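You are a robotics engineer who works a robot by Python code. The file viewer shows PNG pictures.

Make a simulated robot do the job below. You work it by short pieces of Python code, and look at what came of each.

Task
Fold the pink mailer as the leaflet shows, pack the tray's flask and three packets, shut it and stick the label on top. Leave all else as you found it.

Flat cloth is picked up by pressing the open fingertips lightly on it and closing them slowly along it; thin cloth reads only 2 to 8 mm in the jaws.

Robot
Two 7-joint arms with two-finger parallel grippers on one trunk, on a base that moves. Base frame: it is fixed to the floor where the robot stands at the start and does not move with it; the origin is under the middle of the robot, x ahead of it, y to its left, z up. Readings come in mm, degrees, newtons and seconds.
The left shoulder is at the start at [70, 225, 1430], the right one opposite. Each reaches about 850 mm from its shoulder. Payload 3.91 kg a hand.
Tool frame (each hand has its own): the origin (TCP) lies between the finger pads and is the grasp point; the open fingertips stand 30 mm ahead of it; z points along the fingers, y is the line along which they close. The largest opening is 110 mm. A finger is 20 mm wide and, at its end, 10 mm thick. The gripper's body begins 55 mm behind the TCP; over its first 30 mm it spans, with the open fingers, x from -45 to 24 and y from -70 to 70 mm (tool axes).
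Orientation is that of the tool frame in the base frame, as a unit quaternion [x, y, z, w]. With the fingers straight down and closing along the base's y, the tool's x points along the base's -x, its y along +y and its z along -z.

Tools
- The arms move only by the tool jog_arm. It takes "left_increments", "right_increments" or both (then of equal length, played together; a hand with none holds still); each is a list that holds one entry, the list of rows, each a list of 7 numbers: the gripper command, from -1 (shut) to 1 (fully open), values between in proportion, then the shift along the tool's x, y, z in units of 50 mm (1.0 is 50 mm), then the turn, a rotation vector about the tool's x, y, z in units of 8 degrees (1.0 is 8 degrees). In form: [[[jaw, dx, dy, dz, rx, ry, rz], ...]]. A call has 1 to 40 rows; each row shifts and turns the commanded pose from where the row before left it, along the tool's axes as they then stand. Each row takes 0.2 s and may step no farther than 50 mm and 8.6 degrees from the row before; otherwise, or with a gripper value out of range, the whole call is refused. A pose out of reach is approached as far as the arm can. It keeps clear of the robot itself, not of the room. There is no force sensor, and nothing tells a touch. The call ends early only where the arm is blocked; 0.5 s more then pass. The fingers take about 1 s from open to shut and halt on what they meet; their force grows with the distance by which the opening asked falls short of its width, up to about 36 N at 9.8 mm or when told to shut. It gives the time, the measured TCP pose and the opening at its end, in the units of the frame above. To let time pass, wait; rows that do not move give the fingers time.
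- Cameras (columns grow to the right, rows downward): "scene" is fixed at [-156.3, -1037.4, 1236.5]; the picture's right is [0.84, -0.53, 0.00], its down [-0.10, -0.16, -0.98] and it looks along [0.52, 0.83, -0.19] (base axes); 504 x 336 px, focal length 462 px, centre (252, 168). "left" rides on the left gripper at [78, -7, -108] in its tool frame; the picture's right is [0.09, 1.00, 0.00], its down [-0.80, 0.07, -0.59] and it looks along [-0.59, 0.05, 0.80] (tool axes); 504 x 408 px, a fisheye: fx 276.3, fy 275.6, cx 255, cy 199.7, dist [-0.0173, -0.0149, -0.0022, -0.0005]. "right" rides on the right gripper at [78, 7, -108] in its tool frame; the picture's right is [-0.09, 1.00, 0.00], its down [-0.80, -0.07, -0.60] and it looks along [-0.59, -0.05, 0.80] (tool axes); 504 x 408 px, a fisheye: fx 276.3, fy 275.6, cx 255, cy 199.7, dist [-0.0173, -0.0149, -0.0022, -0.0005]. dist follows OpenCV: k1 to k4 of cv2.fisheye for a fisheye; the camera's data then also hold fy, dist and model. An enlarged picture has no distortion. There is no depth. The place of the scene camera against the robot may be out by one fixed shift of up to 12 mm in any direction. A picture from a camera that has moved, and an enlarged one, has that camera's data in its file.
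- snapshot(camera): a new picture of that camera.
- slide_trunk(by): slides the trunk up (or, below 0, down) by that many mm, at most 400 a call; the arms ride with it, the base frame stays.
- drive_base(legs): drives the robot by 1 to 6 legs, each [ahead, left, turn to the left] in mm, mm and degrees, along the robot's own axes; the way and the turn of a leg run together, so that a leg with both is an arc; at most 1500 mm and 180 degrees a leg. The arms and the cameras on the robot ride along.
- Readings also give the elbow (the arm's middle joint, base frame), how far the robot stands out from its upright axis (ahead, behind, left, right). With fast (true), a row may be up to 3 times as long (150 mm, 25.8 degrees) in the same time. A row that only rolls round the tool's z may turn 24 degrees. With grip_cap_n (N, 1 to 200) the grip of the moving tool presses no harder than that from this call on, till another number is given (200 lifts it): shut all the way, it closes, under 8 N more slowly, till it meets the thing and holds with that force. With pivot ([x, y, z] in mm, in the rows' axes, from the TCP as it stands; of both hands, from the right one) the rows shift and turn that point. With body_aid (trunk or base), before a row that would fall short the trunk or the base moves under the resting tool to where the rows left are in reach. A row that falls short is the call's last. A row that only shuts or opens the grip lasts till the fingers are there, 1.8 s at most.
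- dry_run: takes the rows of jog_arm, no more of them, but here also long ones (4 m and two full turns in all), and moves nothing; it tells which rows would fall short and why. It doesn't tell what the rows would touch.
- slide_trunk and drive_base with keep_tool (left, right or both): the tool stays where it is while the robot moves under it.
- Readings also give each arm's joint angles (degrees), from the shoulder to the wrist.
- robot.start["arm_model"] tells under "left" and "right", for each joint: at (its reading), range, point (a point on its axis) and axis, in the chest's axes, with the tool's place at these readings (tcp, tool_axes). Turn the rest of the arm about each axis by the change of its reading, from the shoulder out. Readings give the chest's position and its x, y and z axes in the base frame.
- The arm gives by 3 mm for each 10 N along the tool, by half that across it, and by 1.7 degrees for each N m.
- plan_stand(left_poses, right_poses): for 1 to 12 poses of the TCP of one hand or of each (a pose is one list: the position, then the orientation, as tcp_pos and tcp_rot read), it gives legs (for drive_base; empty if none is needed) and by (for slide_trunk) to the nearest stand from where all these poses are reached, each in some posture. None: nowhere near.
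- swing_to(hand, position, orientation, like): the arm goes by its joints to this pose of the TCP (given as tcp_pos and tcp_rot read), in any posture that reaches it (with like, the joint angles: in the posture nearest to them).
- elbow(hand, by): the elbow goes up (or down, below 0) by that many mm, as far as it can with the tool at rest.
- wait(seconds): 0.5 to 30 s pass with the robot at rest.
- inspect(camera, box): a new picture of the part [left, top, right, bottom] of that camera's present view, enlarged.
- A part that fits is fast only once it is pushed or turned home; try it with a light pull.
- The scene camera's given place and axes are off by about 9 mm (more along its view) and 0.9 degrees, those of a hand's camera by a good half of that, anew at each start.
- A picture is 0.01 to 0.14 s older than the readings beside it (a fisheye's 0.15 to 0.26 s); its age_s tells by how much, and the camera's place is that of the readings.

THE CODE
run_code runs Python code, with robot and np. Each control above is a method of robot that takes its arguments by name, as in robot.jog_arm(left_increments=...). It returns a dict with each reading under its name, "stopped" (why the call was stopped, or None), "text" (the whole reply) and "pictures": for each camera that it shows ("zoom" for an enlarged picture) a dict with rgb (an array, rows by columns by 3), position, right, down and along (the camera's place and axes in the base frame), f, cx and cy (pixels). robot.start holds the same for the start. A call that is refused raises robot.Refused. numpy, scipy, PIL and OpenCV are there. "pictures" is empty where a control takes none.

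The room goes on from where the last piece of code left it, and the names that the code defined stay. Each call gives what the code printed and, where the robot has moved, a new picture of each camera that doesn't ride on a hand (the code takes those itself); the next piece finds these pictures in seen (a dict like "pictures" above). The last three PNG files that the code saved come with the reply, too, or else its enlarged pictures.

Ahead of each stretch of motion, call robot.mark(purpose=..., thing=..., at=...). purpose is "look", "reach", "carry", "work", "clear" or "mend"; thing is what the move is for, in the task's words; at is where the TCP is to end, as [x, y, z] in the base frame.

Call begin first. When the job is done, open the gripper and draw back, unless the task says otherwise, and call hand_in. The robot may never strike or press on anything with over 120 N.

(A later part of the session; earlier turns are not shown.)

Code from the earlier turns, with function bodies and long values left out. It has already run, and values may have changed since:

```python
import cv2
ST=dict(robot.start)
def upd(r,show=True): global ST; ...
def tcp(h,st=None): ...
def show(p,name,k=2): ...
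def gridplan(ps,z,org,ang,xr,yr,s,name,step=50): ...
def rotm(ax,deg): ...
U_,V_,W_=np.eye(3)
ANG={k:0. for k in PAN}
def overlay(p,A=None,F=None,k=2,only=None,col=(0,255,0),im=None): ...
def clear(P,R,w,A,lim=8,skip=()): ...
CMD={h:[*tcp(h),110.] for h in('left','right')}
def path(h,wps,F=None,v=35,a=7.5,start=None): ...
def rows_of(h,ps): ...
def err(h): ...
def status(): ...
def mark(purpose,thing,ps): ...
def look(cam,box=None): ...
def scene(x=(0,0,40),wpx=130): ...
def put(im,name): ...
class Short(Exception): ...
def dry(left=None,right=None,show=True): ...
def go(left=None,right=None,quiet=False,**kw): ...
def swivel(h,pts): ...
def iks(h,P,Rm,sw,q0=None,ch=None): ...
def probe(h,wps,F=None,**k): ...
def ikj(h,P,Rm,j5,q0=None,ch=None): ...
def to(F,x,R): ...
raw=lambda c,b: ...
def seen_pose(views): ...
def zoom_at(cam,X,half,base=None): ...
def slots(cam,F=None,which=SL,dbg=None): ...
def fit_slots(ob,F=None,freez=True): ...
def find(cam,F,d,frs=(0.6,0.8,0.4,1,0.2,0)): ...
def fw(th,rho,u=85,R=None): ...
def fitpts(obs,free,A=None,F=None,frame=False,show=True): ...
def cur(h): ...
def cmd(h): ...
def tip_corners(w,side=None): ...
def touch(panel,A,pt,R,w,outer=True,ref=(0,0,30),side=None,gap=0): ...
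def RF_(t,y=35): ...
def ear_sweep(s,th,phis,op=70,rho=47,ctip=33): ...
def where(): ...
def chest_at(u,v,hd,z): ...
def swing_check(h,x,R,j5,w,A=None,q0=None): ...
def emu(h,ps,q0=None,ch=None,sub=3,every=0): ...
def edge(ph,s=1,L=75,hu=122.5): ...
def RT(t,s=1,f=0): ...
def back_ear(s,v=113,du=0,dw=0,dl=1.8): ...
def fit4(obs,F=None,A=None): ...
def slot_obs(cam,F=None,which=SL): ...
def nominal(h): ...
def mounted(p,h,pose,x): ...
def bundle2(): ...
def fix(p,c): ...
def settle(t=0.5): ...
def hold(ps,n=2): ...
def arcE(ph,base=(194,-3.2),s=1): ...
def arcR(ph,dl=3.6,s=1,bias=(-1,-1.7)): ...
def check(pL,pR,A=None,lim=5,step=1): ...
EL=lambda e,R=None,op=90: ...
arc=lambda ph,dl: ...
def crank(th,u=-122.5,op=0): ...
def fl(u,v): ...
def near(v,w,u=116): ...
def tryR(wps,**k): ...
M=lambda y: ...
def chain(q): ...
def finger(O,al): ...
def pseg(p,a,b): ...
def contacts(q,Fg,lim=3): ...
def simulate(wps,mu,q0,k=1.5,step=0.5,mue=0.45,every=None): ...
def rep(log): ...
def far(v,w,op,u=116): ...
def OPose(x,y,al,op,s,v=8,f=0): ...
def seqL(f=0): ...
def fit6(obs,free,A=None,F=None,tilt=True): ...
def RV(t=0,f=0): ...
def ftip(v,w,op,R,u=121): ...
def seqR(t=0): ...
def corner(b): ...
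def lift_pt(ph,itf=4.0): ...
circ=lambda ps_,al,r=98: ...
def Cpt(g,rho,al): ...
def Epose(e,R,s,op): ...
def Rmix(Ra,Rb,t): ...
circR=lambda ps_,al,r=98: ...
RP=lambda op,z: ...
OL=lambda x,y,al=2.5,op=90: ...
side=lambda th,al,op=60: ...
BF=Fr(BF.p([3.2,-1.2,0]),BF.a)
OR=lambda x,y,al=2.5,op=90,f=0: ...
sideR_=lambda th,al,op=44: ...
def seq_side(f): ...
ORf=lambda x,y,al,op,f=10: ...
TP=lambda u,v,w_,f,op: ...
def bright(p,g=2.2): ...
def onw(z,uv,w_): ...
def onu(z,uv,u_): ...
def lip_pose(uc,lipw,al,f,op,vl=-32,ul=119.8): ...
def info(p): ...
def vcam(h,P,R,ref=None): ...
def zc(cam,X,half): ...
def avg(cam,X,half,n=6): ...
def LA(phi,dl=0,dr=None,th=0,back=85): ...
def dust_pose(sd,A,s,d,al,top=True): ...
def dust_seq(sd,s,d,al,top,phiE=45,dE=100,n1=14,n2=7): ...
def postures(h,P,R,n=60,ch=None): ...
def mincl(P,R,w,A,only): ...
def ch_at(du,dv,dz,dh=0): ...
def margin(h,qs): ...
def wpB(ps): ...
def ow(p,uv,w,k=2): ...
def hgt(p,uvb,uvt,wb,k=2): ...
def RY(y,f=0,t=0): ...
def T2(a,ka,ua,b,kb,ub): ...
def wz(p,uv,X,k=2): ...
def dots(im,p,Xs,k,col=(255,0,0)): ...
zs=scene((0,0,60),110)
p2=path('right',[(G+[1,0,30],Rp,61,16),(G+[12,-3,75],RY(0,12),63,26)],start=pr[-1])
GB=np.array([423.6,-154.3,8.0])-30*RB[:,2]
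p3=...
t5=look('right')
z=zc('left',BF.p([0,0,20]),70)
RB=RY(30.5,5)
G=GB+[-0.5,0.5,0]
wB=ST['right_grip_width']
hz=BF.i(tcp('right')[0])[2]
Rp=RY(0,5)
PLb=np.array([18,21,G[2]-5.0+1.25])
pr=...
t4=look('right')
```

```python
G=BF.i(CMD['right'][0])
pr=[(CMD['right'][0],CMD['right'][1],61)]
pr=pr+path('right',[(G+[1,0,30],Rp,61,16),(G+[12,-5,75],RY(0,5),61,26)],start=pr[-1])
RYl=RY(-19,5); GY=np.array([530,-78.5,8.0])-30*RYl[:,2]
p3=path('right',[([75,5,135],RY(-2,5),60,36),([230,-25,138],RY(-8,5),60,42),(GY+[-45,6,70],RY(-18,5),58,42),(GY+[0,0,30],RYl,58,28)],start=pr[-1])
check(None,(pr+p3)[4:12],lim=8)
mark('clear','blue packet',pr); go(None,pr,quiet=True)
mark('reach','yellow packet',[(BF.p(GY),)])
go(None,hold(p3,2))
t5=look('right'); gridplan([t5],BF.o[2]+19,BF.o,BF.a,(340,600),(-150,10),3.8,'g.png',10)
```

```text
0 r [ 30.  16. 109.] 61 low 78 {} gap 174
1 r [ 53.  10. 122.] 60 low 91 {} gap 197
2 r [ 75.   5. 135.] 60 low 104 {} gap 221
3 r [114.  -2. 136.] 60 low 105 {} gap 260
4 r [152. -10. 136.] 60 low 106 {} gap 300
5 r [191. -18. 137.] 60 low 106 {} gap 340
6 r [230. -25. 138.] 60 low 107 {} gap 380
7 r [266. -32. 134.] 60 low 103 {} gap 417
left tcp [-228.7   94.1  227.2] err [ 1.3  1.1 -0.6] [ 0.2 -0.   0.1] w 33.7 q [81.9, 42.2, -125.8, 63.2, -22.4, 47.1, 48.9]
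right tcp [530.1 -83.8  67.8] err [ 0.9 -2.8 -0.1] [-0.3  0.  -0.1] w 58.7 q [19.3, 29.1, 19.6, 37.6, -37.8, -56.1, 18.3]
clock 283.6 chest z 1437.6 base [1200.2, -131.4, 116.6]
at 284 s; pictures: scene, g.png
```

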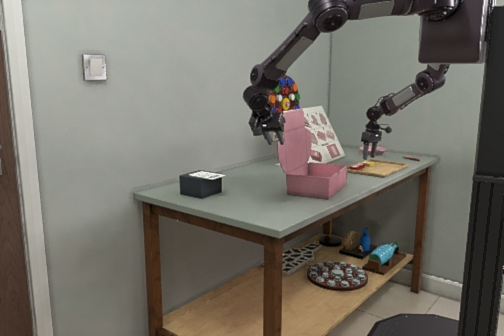

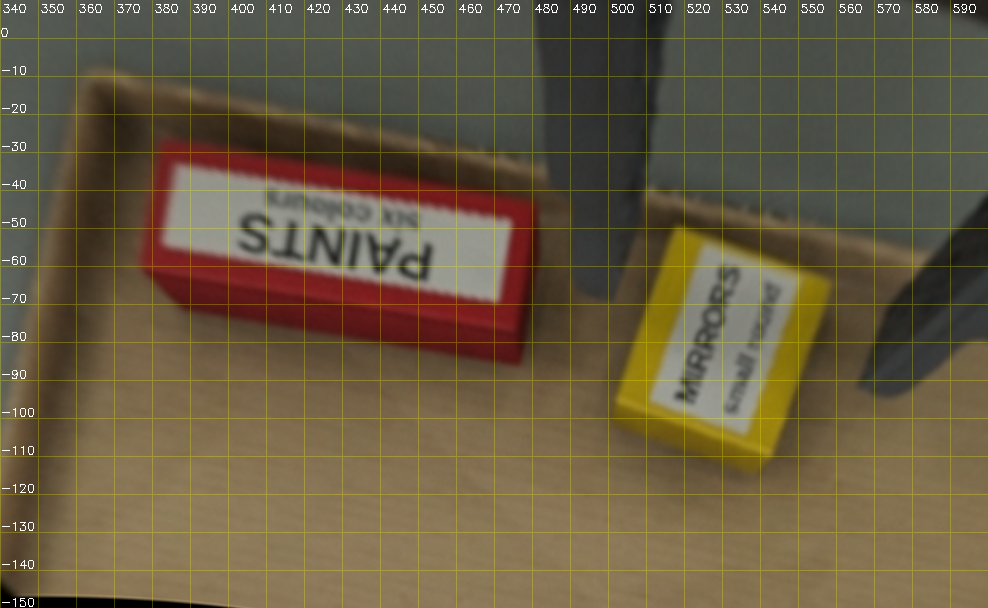

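```python
G=GY+[0,0.5,0]
pr=path('right',[(G+[0,0,11],RYl,56,20),(G,RYl,54,12)]); pr=pr+[(pr[-1][0],pr[-1][1],0)]
mark('reach','yellow packet',pr)
go(None,pr,grip_cap_n=15)
assert 38<ST['right_grip_width']<48
Rp=RY(0,5); PLy=np.array([78.5,19,G[2]-5.0+1.25])
pr=path('right',[(G+[0,0,14],RYl,0,14),(G+[-25,5,65],RY(-18,5),0,30),([380,-45,135],RY(-12,5),0,40),([210,0,142],RY(-5,5),0,42),([100,17,135],RY(-1,5),0,38),(PLy+[0,0,76],Rp,0,34),(PLy+[0,0,34],Rp,0,24),(PLy+[0,0,8],Rp,0,15),(PLy,Rp,0,4)])
check(None,[(P,R,43) for P,R,w in pr[-9:]],lim=8)
mark('carry','yellow packet',pr)
go(None,hold(pr,1))
t4=look('right'); put(overlay(t4,only=['floor','back','front','innerL','innerR']),'r.png')
```

```text
left tcp [-228.7   93.9  227.3] err [ 1.3  1.  -0.5] [ 0.2 -0.   0.1] w 33.7 q [81.9, 42.3, -125.8, 63.3, -22.4, 47.1, 48.9]
right tcp [529.9 -82.7  36.9] err [ 0.7 -2.3 -1. ] [-0.6  0.2  0.1] w 44.3 q [26.2, 29.3, 15.5, 23.3, -29.8, -49.3, 10.3]
clock 285.2 chest z 1437.6 base [1200.2, -131.4, 116.6]
0 r [137.  11. 137.] 43 low 107 {} gap 281
1 r [100.  17. 135.] 43 low 104 {} gap 243
2 r [ 79.  19. 110.] 43 low 79 {'stripR/tip-1': 8.0, 'innerR/tip-1': 8.0} gap 222
3 r [79. 19. 89.] 43 low 58 {'stripR/tip-1': 7.7, 'innerR/tip-1': 7.7} gap 223
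4 r [79. 19. 68.] 43 low 37 {'earBR/fin-1': 6.2, 'stripR/fin-1': 2.7, 'innerR/tip-1': 7.7, 'innerR/fin-1': 2.7} gap 226
5 r [79. 19. 55.] 43 low 24 {'earBR/fin-1': 6.2, 'stripR/fin-1': 2.7, 'innerR/tip-1': 7.7, 'innerR/fin-1': 2.7} gap 229
6 r [79. 19. 42.] 43 low 11 {'earBR/fin-1': 6.2, 'stripR/fin-1': 2.7, 'innerR/tip-1': 7.7, 'innerR/fin-1': 2.7} gap 232
7 r [79. 19. 38.] 43 low 7 {'floor/tip+1': 6.2, 'floor/tip-1': 6.2, 'earBR/fin-1': 6.2, 'stripR/fin-1': 2.7, 'stripR/car-1': 4.7, 'innerR/tip-1': 7.7, 'innerR/fin-1': 2.7, 'innerR/car-1': 4.7} gap 233
8 r [79. 19. 34.] 43 low 3 {'floor/tip+1': 2.2, 'floor/tip-1': 2.2, 'earBR/fin-1': 6.2, 'sideR/body': 7.9, 'stripR/fin-1': 2.7, 'stripR/car-1': 2.8, 'stripR/body': 7.9, 'innerR/tip-1': 7.7, 'innerR/fin-1': 2.7, 'innerR/car-1': 2.8, 'innerR/body': 7.9} gap 233
left tcp [-230.5   92.6  227.3] err [-0.5 -0.4 -0.5] [ 0.2 -0.   0.1] w 33.7 q [81.9, 42.3, -125.8, 63.4, -22.4, 47.0, 48.9]
right tcp [77.  18.1 34.7] err [-1.5 -0.9  0.5] [ 0.1  0.1 -0.2] w 44.3 q [25.2, 1.2, -31.1, 44.6, -23.2, -58.9, 44.1]
clock 290.2 chest z 1436.6 base [1200.2, -131.4, 116.6]
at 290 s; pictures: scene, r.png
```

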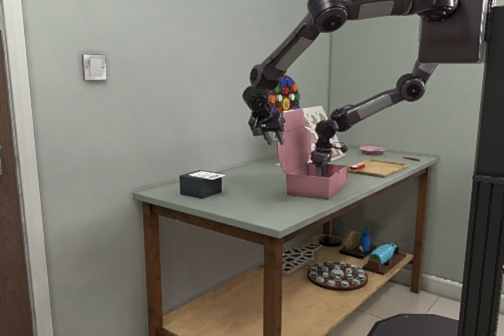

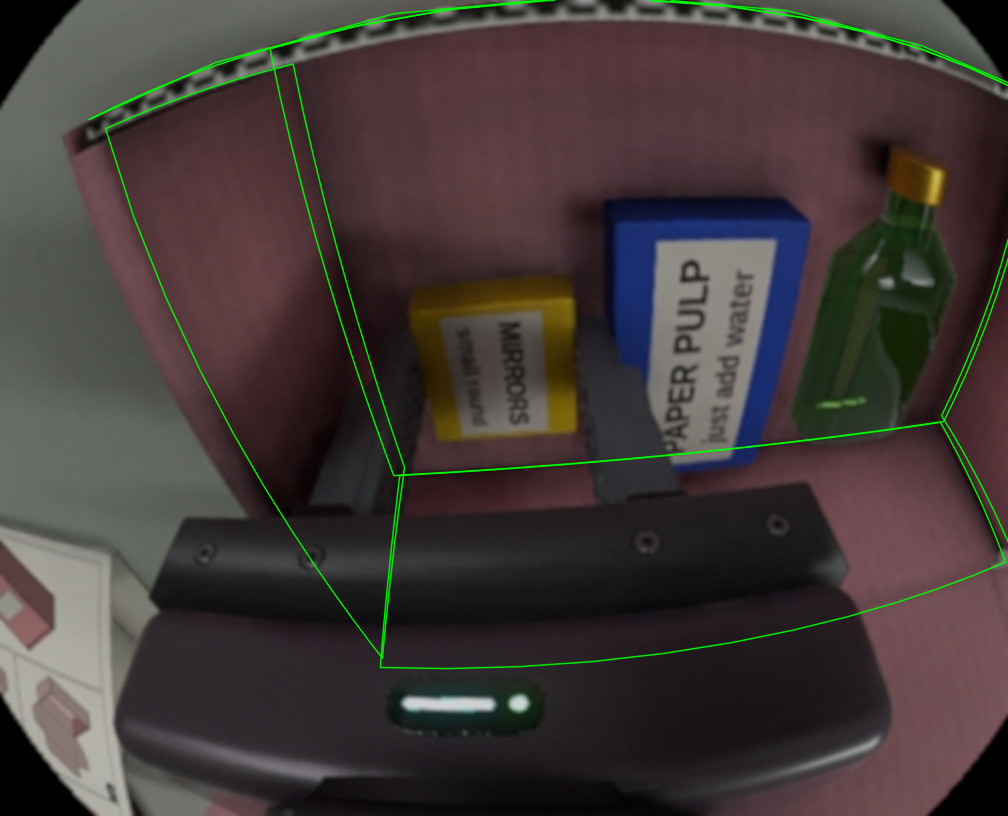

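```python
G=BF.i(CMD['right'][0])
pr=[(CMD['right'][0],CMD['right'][1],49)]
pr=pr+path('right',[(G+[-0.5,0,20],Rp,49,11),(G+[-4,-2,55],Rp,49,20),(G+[-2,-5,90],Rp,49,36)],start=pr[-1])
RR=RY(-9.4,5); GR=np.array([431,-53,8.5])-30*RR[:,2]
p3=path('right',[([110,8,142],RY(-1,5),52,36),([240,-20,138],RY(-5,5),90,42),(GR+[-40,5,70],RY(-9,5),110,40),(GR+[0,0,32],RR,110,28)],start=pr[-1])
check(None,(pr+p3)[2:11],lim=8)
mark('clear','yellow packet',pr); go(None,pr,quiet=True)
mark('reach','red packet',[(BF.p(GR),)])
go(None,hold(p3,2))
t5=look('right'); gridplan([t5],BF.o[2]+20.7,BF.o,BF.a,(340,520),(-120,10),5.5,'g.png',10)
```

```text
0 r [78. 19. 54.] 49 low 23 {'earBR/fin-1': 3.8, 'sideR/fin-1': 6.3, 'stripR/fin-1': 0.3, 'innerR/tip-1': 5.3, 'innerR/fin-1': 0.3} gap 228
1 r [76. 18. 72.] 49 low 41 {'earBR/fin-1': 5.5, 'stripR/fin-1': 2.0, 'innerR/tip-1': 7.0, 'innerR/fin-1': 2.0} gap 223
2 r [74. 17. 89.] 49 low 58 {} gap 219
3 r [ 77.  14. 124.] 49 low 93 {} gap 220
4 r [ 93.  11. 133.] 50 low 102 {} gap 237
5 r [110.   8. 142.] 52 low 111 {} gap 254
6 r [143.   1. 141.] 62 low 110 {} gap 288
7 r [175.  -6. 140.] 71 low 109 {} gap 321
8 r [207. -13. 139.] 80 low 108 {} gap 355
left tcp [-229.4   93.1  226.4] err [ 0.5  0.2 -1.4] [ 0.2 -0.1  0.1] w 33.7 q [81.9, 42.2, -125.8, 63.2, -22.3, 47.1, 48.9]
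right tcp [431.4 -55.7  69.1] err [ 0.8 -0.1 -1.3] [-0.3 -0.1 -0.1] w 110.0 q [13.2, 22.9, 12.3, 53.8, -43.0, -60.2, 26.4]
clock 296.5 chest z 1438.3 base [1200.2, -131.4, 116.6]
at 297 s; pictures: scene, g.png
```

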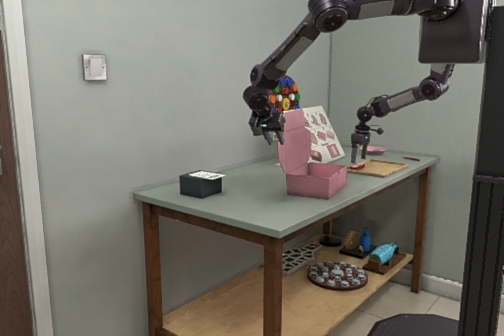

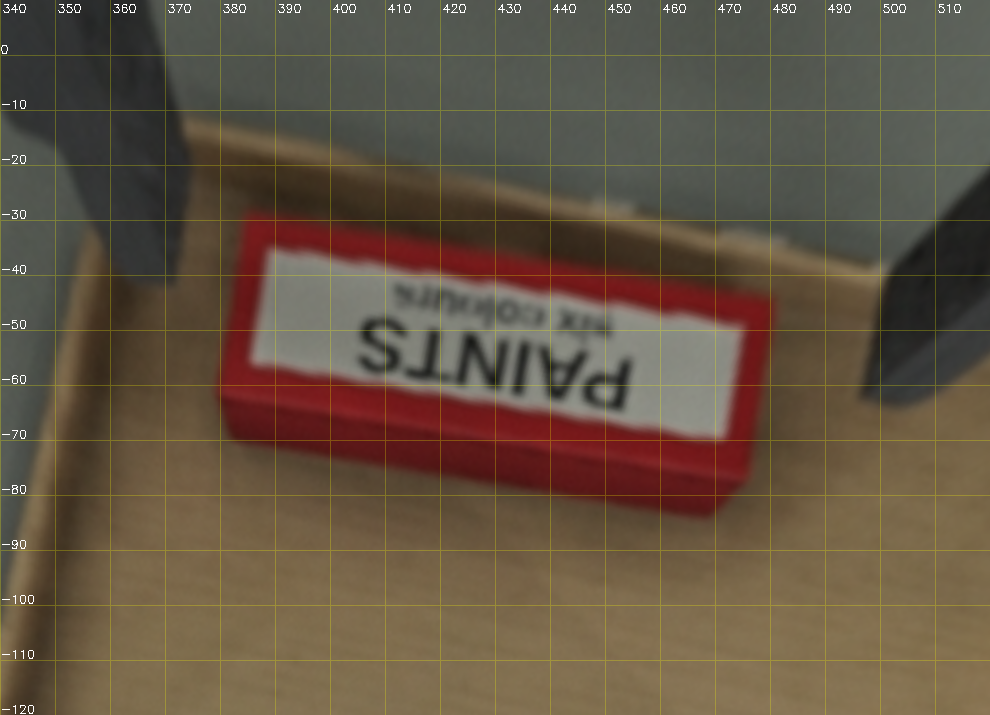

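```python
G=GR+[-1.3,0,0]
pr=path('right',[(G+[0,0,12],RR,110,20),(G,RR,110,12)]); pr=pr+[(pr[-1][0],pr[-1][1],0)]
mark('reach','red packet',pr)
go(None,pr,grip_cap_n=15)
assert 93<ST['right_grip_width']<103
Rp=RY(0,5); PLr=np.array([38,-46.5,G[2]-5.0+1.25-0.5])
pr=path('right',[(G+[0,0,14],RR,0,14),(G+[-20,0,65],RY(-9,5),0,30),([320,-52,135],RY(-6,5),0,40),([180,-48,142],RY(-3,5),0,42),([58,-46,137],RY(0,5),0,38),(PLr+[0,0,80],Rp,0,34),(PLr+[0,0,34],Rp,0,24),(PLr+[0,0,8],Rp,0,15),(PLr,Rp,0,4)])
check(None,[(P,R,98) for P,R,w in pr[-9:]],lim=8)
mark('carry','red packet',pr)
go(None,hold(pr,1))
t4=look('right'); put(overlay(t4,only=['floor','back','front','innerL','innerR']),'r.png')
z=zc('left',BF.p([20,0,20]),60); show(z,'l.png',2)
```

```text
left tcp [-229.5   93.2  226.3] err [ 0.5  0.3 -1.5] [ 0.2 -0.1  0.1] w 33.7 q [81.9, 42.2, -125.8, 63.2, -22.3, 47.1, 48.9]
right tcp [429.5 -55.5  37.4] err [ 0.2  0.  -1. ] [-0.4 -0.  -0.1] w 99.2 q [16.2, 23.1, 7.8, 44.9, -36.7, -54.4, 22.1]
clock 298.8 chest z 1438.3 base [1200.2, -131.4, 116.6]
0 r [ 88. -46. 138.] 98 low 107 {} gap 247
1 r [ 58. -46. 137.] 98 low 106 {} gap 219
2 r [ 38. -46. 114.] 98 low 83 {} gap 202
3 r [ 38. -46.  91.] 98 low 60 {} gap 204
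4 r [ 38. -46.  68.] 98 low 37 {} gap 207
5 r [ 38. -46.  55.] 98 low 24 {} gap 207
6 r [ 38. -46.  42.] 98 low 11 {} gap 208
7 r [ 38. -46.  38.] 98 low 7 {'floor/tip+1': 6.1, 'floor/tip-1': 6.1} gap 208
8 r [ 38. -46.  34.] 98 low 3 {'floor/tip+1': 2.1, 'floor/tip-1': 2.1} gap 208
left tcp [-229.6   93.1  226.6] err [ 0.4  0.1 -1.2] [0.1 0.  0. ] w 33.7 q [81.8, 42.2, -125.8, 63.1, -22.3, 47.1, 48.9]
right tcp [ 36.6 -47.   34.3] err [-1.4 -0.5  0.1] [-0.5  0.1 -0.2] w 23.7 q [15.6, 4.6, -38.1, 59.7, -24.4, -63.0, 53.9]
clock 303.9 chest z 1438.1 base [1200.2, -131.4, 116.6]
at 305 s; pictures: scene, r.png, l.png
```

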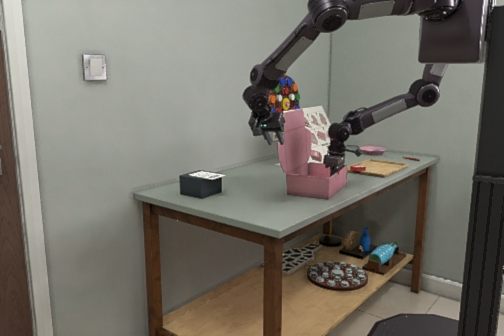

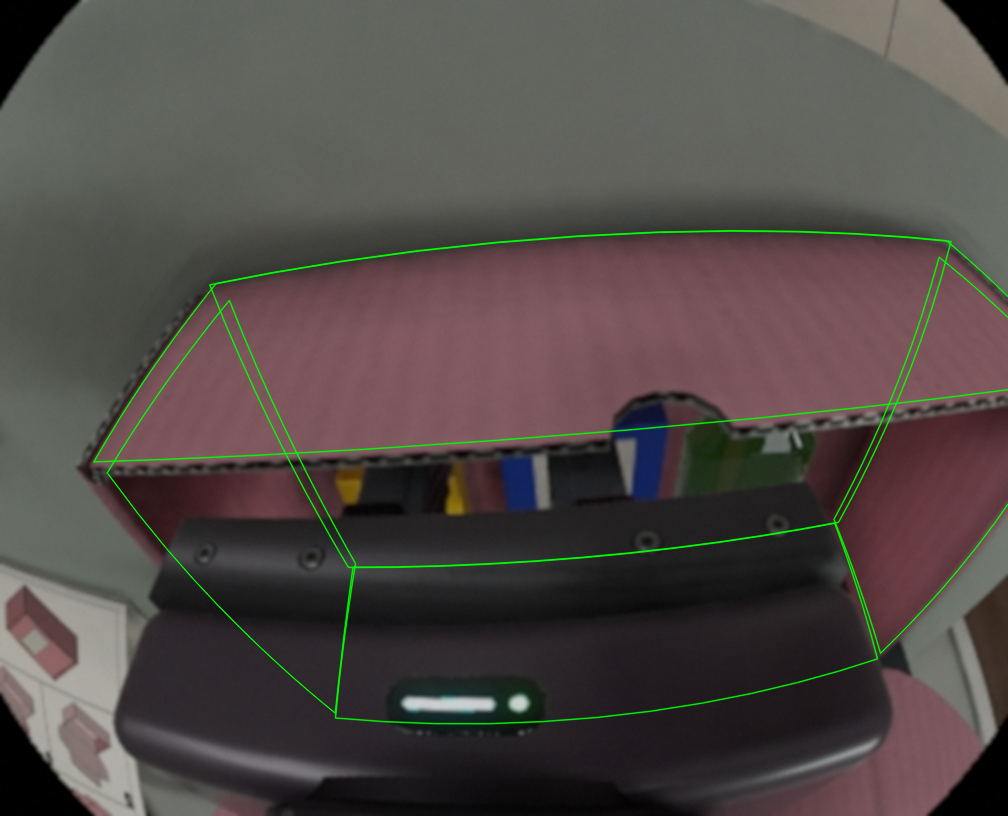

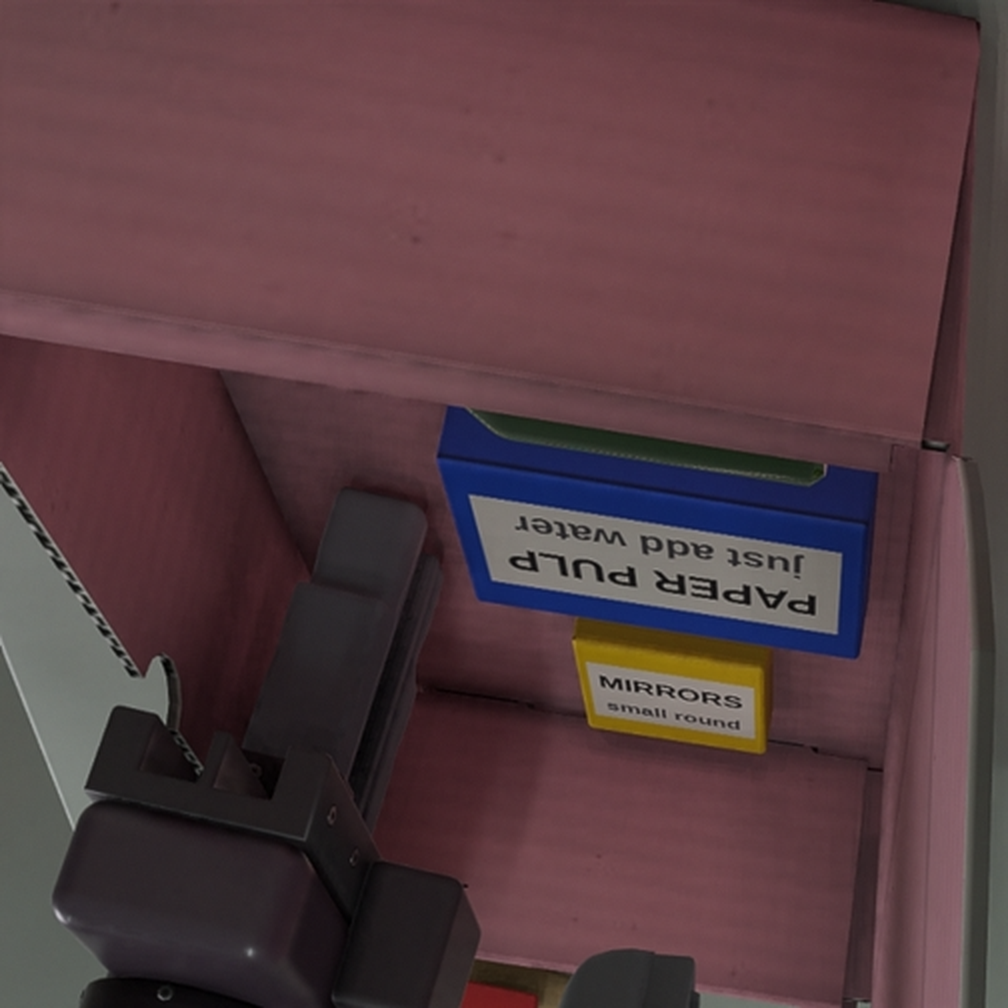

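```python
zt3=scene((400,-90,15),60); show(zt3,'zt.png',2)
z=zc('left',BF.p([400,-70,15]),25); show(z,'l.png',2)
r=upd(robot.wait(seconds=0.5)) if False else None
print(ST['right_grip_width'])
```

```text
23.7
at 305 s; pictures: zt.png, l.png
```

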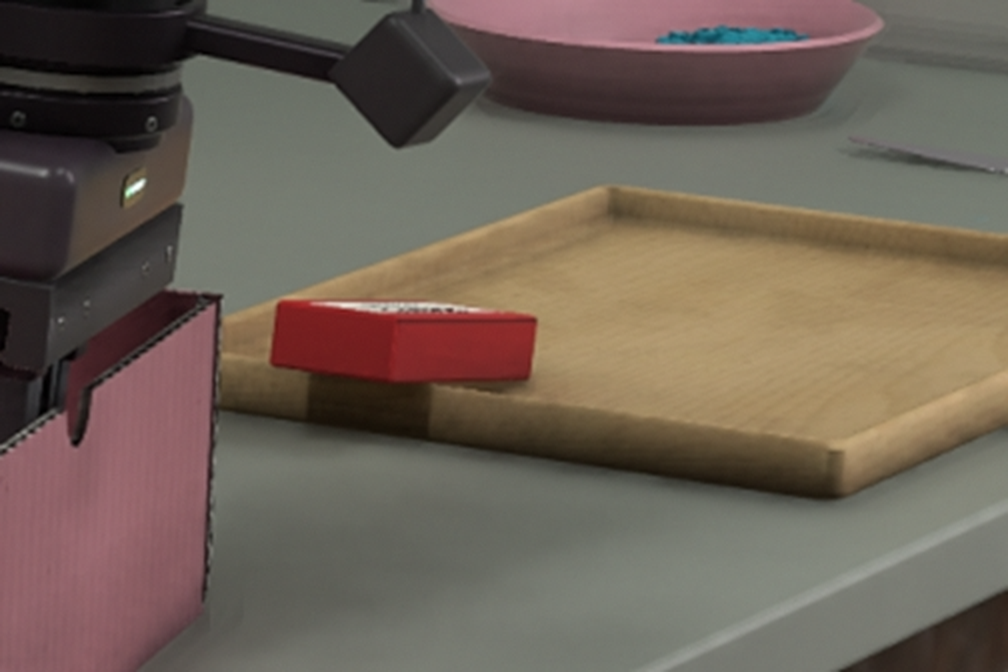

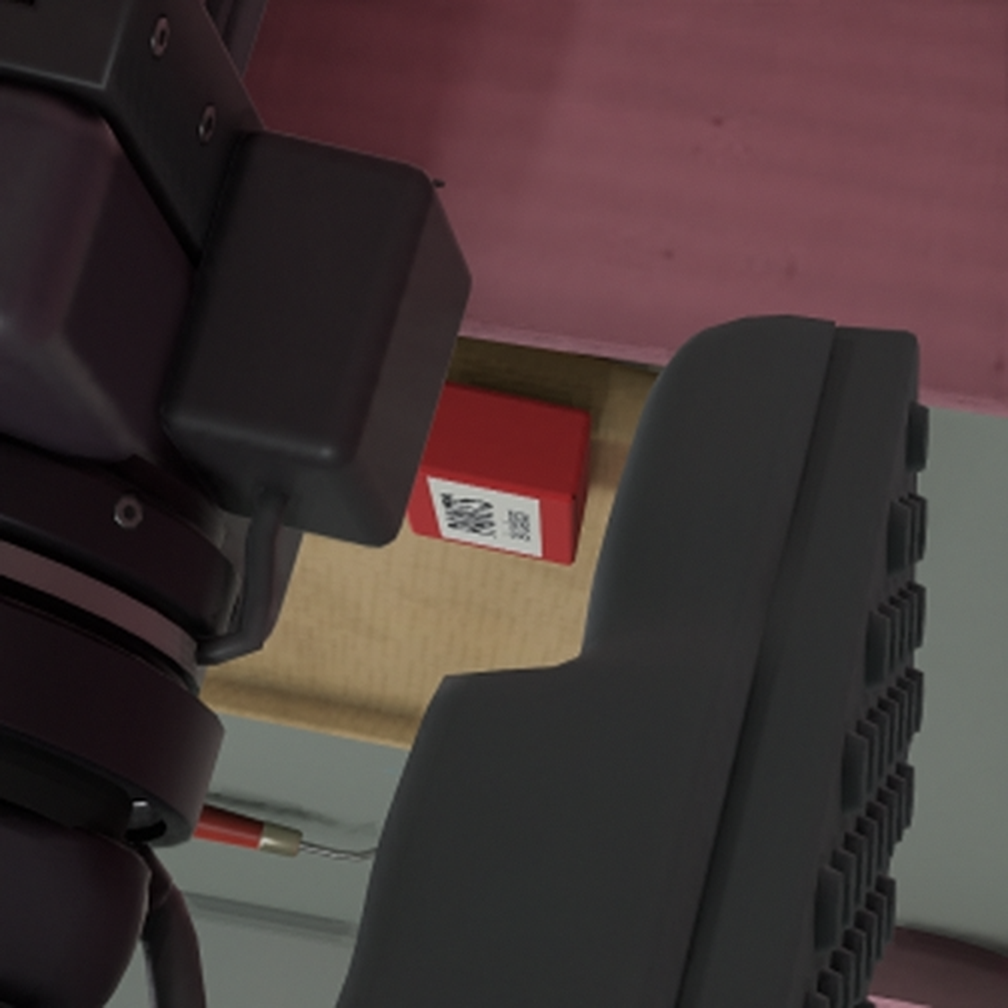

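```python
G=BF.i(CMD['right'][0])
pr=path('right',[(G+[0,0,40],RY(0,5),20,24),(G+[8,0,100],RY(8,4),40,32)])
mark('mend','red packet',[(BF.p([385,-55,70]),)])
go(None,hold(pr,2),grip_cap_n=200)
t6=look('right'); gridplan([t6],BF.o[2]+16.5,BF.o,BF.a,(-130,130),(-100,100),3.8,'g.png',10)
zt3=scene((385,-60,15),44); show(zt3,'zt.png',2)
z3=zc('left',BF.p([380,-55,15]),20); show(z3,'l.png',2)
```

```text
left tcp [-229.4   93.1  226.6] err [ 0.5  0.2 -1.2] [ 0.2 -0.   0.2] w 33.7 q [81.8, 42.2, -125.8, 63.1, -22.3, 47.1, 48.9]
right tcp [ 46.2 -46.6 134.9] err [ 0.2 -0.1  0.7] [-0.3 -0.1 -0.1] w 39.5 q [9.0, 2.4, -23.0, 80.7, -41.1, -82.2, 50.2]
clock 307.1 chest z 1438.1 base [1200.2, -131.4, 116.6]
at 307 s; pictures: scene, g.png, zt.png, l.png
```

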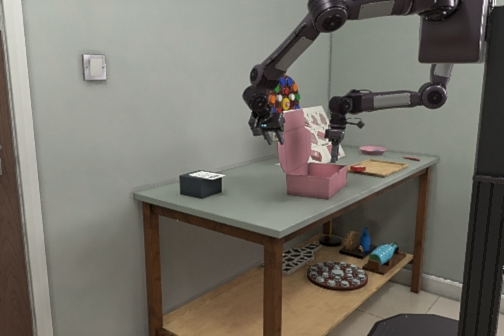

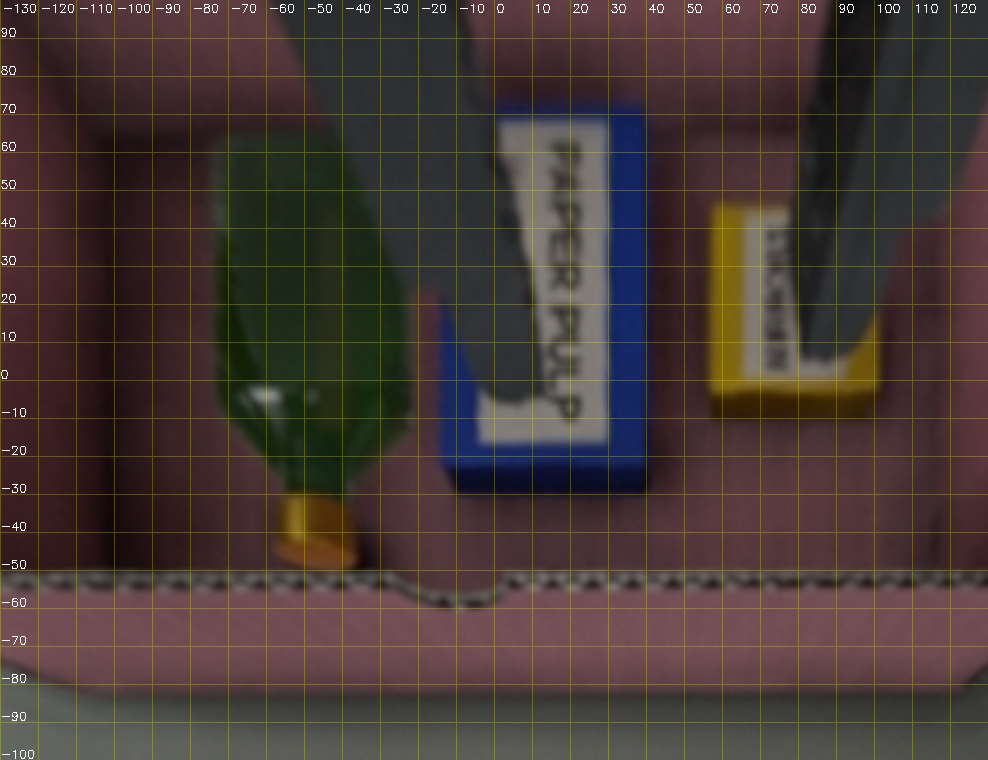

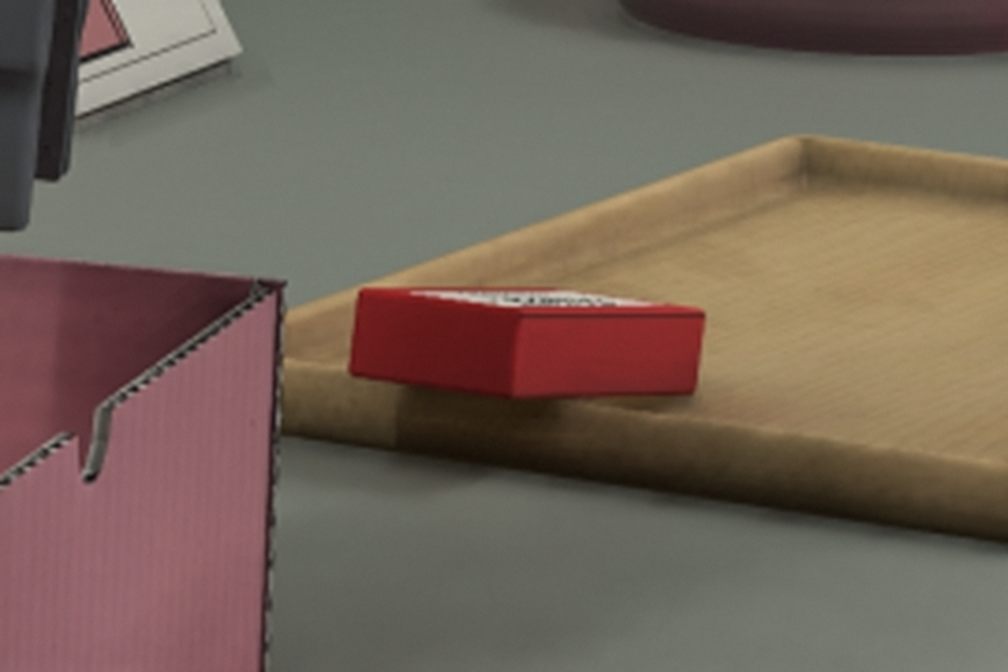

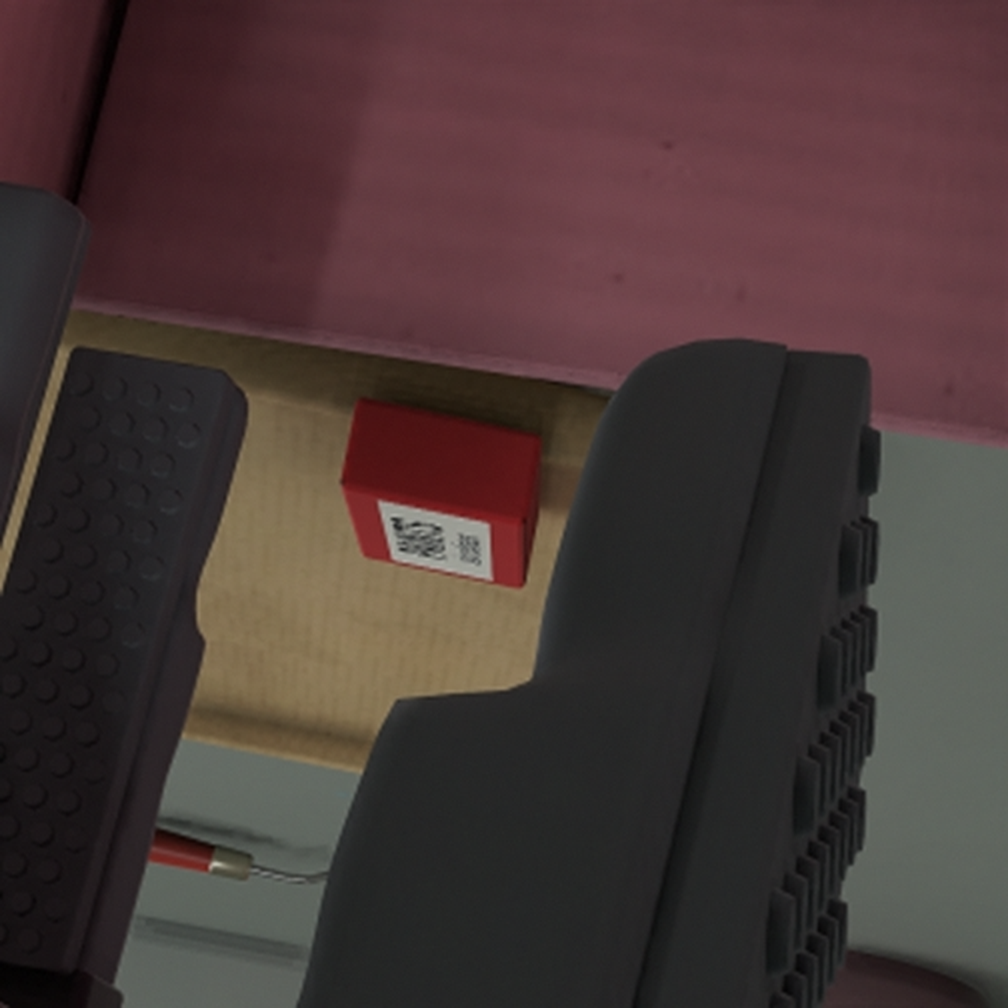

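```python
for a,b in(((520,307),(343,484)),((358,289),(521,517)),((705,312),(364,556)),((513,398),(360,400))): print(T2(zt3,2,a,z3,2,b))
```

```text
(array([319.7, -76.9,  35.6]), array([1.1, 1.1]))
(array([323.5, -43.7,  35.4]), array([1., 1.]))
(array([418.4, -93.1,  18.2]), array([0.4, 0.4]))
(array([319.4, -76.7,  17.9]), array([0.3, 0.3]))
at 307 s; pictures: none, as the robot has not moved
```

```python
RR=RY(80.7,13); nrm=-RY(80.7,10)[:,2]; cR=np.array([371,-68.4,26.9])
tip=cR-nrm*13.0+rotm(W_,-9.3)@np.array([1.5,0,-0.3]); GR=tip-30*RR[:,2]; print(GR,nrm)
p3=path('right',[([150,-55,142],RY(32,6),46,40),(GR+[-30,3,78],RY(74,12),54,40),(GR+[3,0,34],RR,54,26)],a=12)
print(len(p3)); 
import re
def rolls_ok(h,ps):
    r=np.array(rows_of(h,ps)); return np.linalg.norm(r[:,4:],axis=1).max()*8,np.linalg.norm(r[:,1:4],axis=1).max()*50
p3=path('right',[([150,-55,142],RY(32,6),46,40),(GR+[-30,3,78],RY(74,12),54,40),(GR+[3,0,34],RR,54,26)],a=8.4)
print(len(p3),rolls_ok('right',p3))
Rp=RY(90,3); PLr=np.array([33,8,17.75+4.5])-30*Rp[:,2]
print(probe('right',wpB(p3[2::3])+[(GR,RR,50),(GR+[-20,0,80],RR,34),([100,0,140],Rp,34),(PLr+[0,0,60],Rp,34),(PLr,Rp,34)],v=45))
print(clear(PLr,Rp,46,ANG,lim=15))
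```

```text
[376.91235653 -69.36818551  43.02860115] [ 0.1713657  -0.02806221  0.98480775]
11
12 (np.float64(8.027323758584508), np.float64(34.880900532586516))
ok
{}
at 307 s; pictures: scene
```

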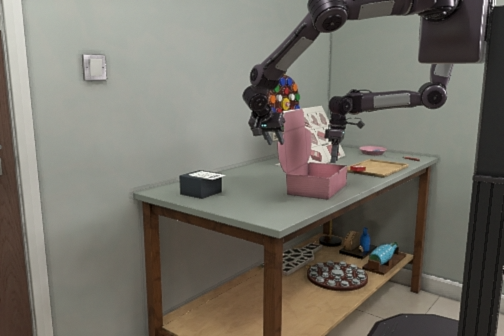

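```python
mark('mend','red packet',[(BF.p(GR),)])
go(None,hold(p3,2))
t7=look('right')
im=cv2.resize(bright(t7,1.4),None,fx=2,fy=2,interpolation=cv2.INTER_CUBIC)
dots(im,t7,[BF.p(GR+RR@np.array([x,s*(17+t),17])) for x in(-10,10) for s in(1,-1) for t in(0,10,20)],2,(255,255,0))
put(im,'r.png')
```

```text
left tcp [-229.9   93.   226.3] err [ 0.1  0.1 -1.5] [ 0.2 -0.1 -0. ] w 33.7 q [81.9, 42.3, -125.8, 63.3, -22.4, 47.1, 48.9]
right tcp [380.7 -70.2  77.3] err [ 0.8 -0.9  0.2] [-0.5  0.2  0.1] w 53.6 q [20.9, 32.7, -6.8, 45.3, -69.2, -39.7, -33.2]
clock 311.3 chest z 1437.9 base [1200.2, -131.4, 116.6]
at 311 s; pictures: scene, r.png
```

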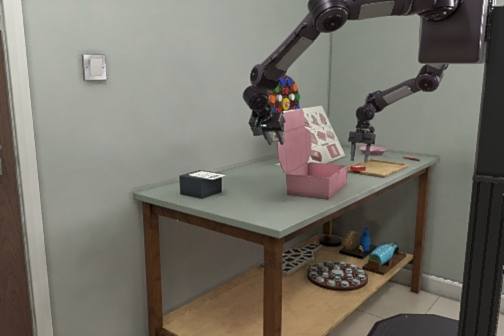

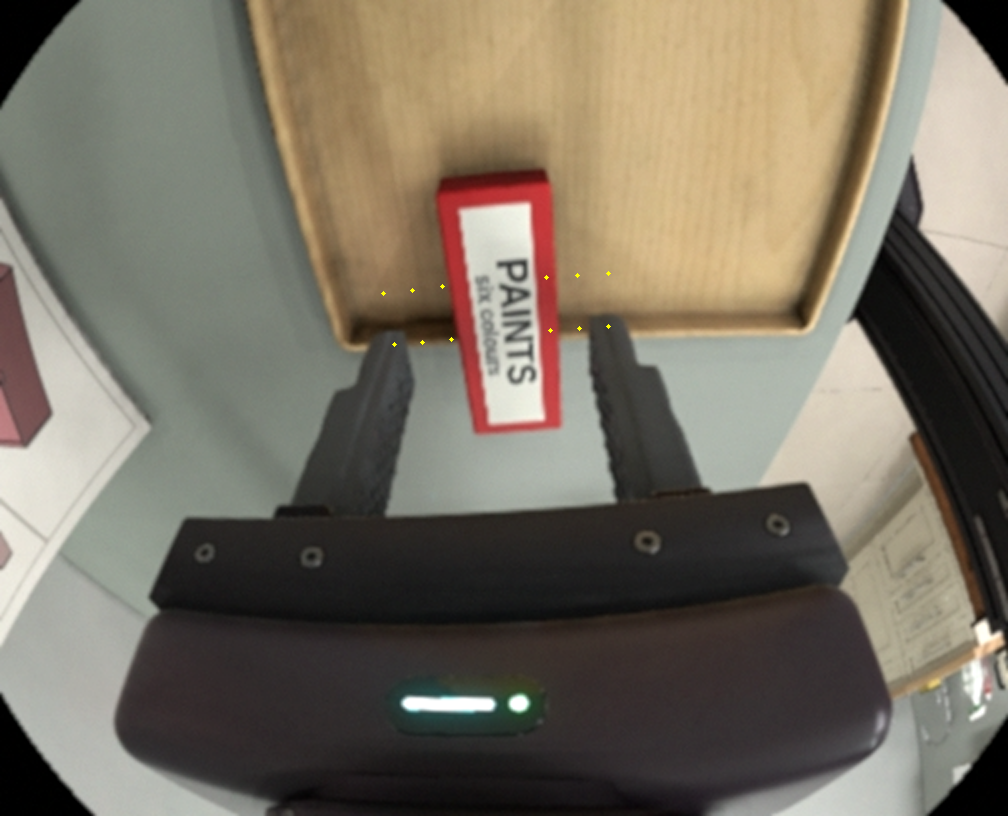

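```python
G=GR+2.0*RR[:,1]+[0,0,-0.5]
pr=path('right',[(G+[1.5,0,12],RR,52,22),(G,RR,50,12)]); pr=pr+[(pr[-1][0],pr[-1][1],27)]; pr=hold(pr,1)
mark('mend','red packet',pr)
go(None,pr)
w0=ST['right_grip_width']; assert 30<w0<38
Rp=RY(90,3); PLr=np.array([33,8,17.75+4.5-0.5])-30*Rp[:,2]
pr=path('right',[(G+[1,0,14],RR,27,14),(G+[-15,3,55],RY(81,12),27,26)])
robot.mark(purpose='carry',thing='red packet',at=[float(x) for x in BF.p(PLr).round(1)])
go(None,pr,quiet=True); print(ST['right_grip_width'])
if abs(ST['right_grip_width']-w0)<1.5:
    pr=path('right',[([290,-45,132],RY(84,9),27,36),([180,-12,140],RY(88,5),27,40),([55,6,136],Rp,27,38),(PLr+[2,0,58],Rp,27,34),(PLr+[0,0,30],Rp,27,24),(PLr+[0,0,6],Rp,27,13),(PLr,Rp,27,3)])
    check(None,[(P,R,34) for P,R,w in pr[-9:]],lim=10)
    go(None,hold(pr,1))
    t4=look('right'); show(t4,'r.png',2)
    z=zc('left',BF.p([20,0,20]),50); show(z,'l.png',2)
```

```text
left tcp [-230.1   92.9  226.3] err [-0.1  0.  -1.5] [ 0.2 -0.1 -0. ] w 33.7 q [81.9, 42.3, -125.8, 63.3, -22.4, 47.1, 48.9]
right tcp [375.7 -70.6  42.8] err [-0.8  0.8  0.2] [-0.2  0.1  0.3] w 34.2 q [23.3, 30.4, -10.1, 36.6, -61.5, -36.7, -40.8]
clock 313.7 chest z 1437.9 base [1200.2, -131.4, 116.6]
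34.2
0 r [ 86.   2. 137.] 34 low 106 {} gap 250
1 r [ 55.   6. 136.] 34 low 106 {} gap 218
2 r [ 37.   8. 110.] 34 low 79 {} gap 201
3 r [36.  8. 96.] 34 low 65 {} gap 201
4 r [35.  8. 82.] 34 low 51 {} gap 198
5 r [35.  8. 70.] 34 low 39 {} gap 197
6 r [35.  8. 58.] 34 low 27 {} gap 197
7 r [35.  8. 55.] 34 low 24 {} gap 197
8 r [35.  8. 52.] 34 low 21 {} gap 197
left tcp [-229.7   93.6  227.3] err [ 0.3  0.7 -0.5] [ 0.2 -0.1 -0. ] w 33.7 q [82.1, 42.4, -125.8, 63.5, -22.4, 46.9, 48.9]
right tcp [32.4  8.4 51.6] err [-2.1  0.4 -0.2] [-0.2  0.3  0.1] w 34.2 q [34.8, -0.4, -41.3, 36.3, -44.7, -53.5, -20.4]
clock 318.7 chest z 1437.5 base [1200.2, -131.4, 116.6]
at 319 s; pictures: scene, r.png, l.png
```

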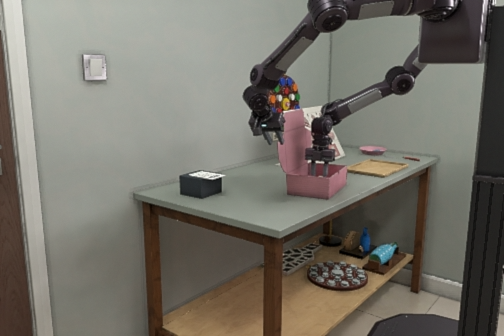

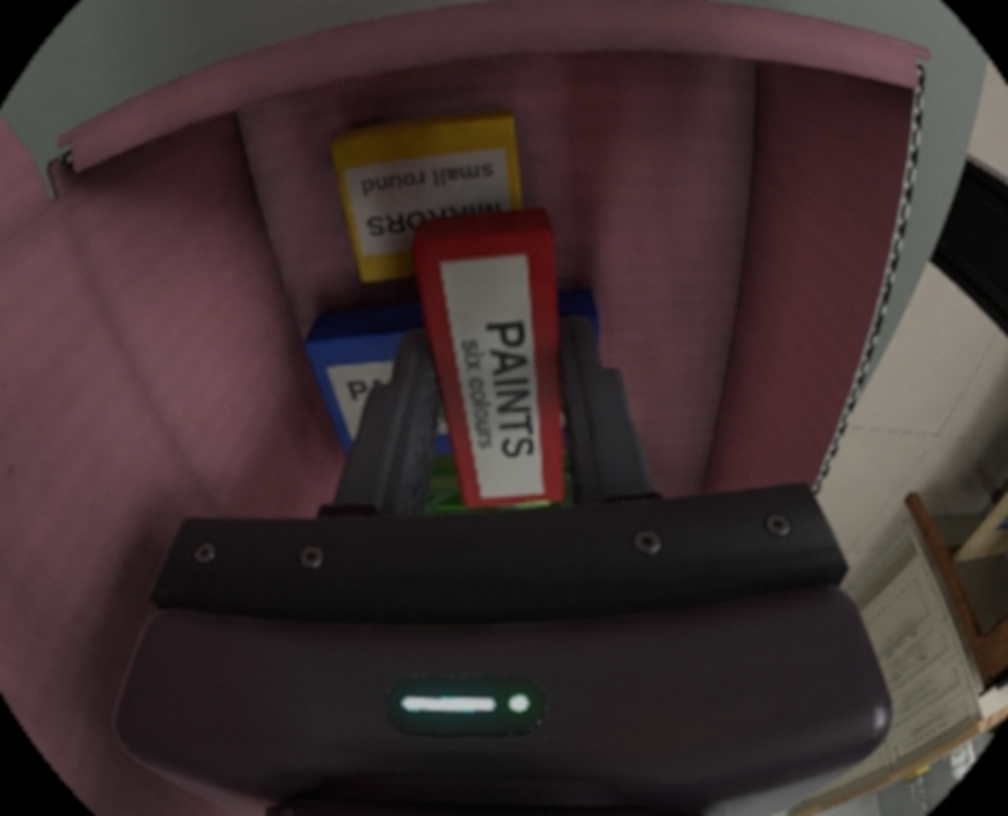

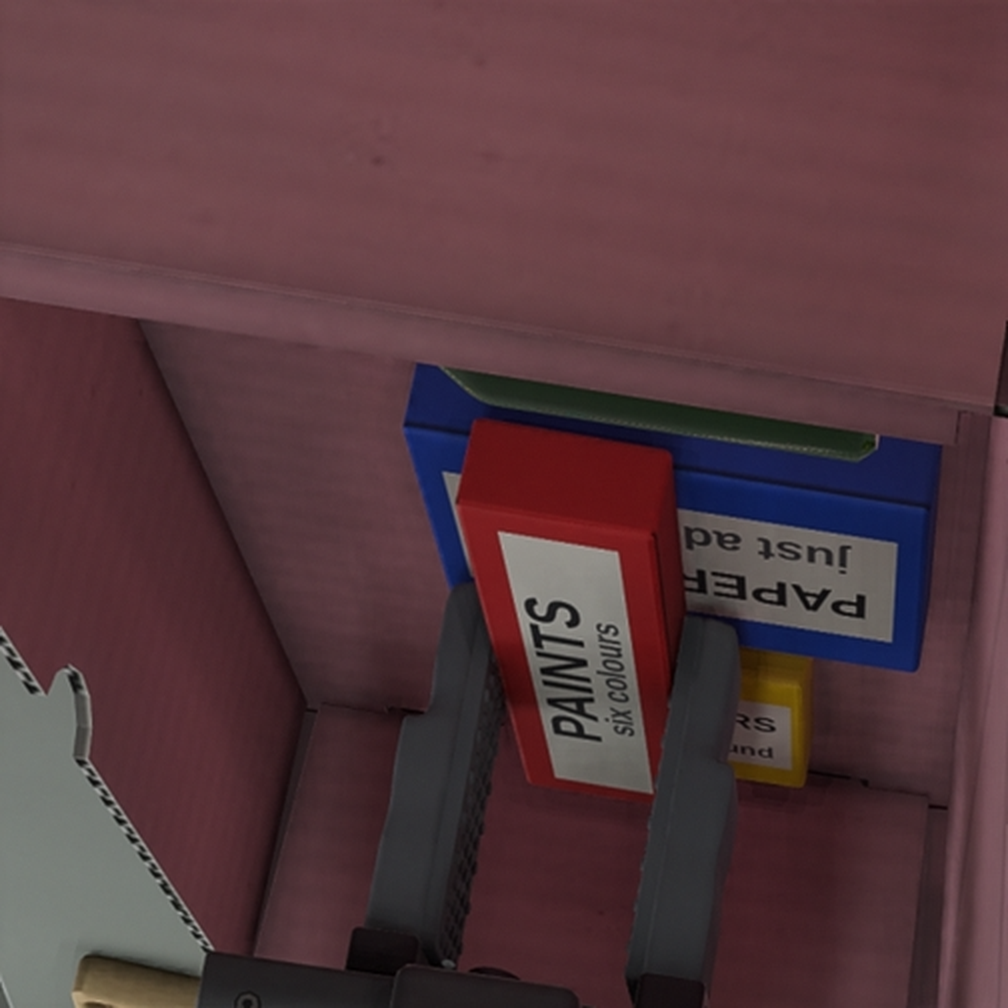

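```python
pL=look('left')
za=zc('left',BF.p([-125,0,50]),80); zb=zc('left',BF.p([-165,92,140]),85)
put(overlay(za,only=['sideL','front','back','innerR','lid','dustL']),'a.png'); put(overlay(zb,only=['sideL','back','lid','dustL','tuck']),'b.png')
zs=scene((0,40,150),150); put(overlay(zs,only=['sideL','front','back','lid','dustL','dustR','tuck']),'s.png')
```

```text
at 319 s; pictures: a.png, b.png, s.png
```

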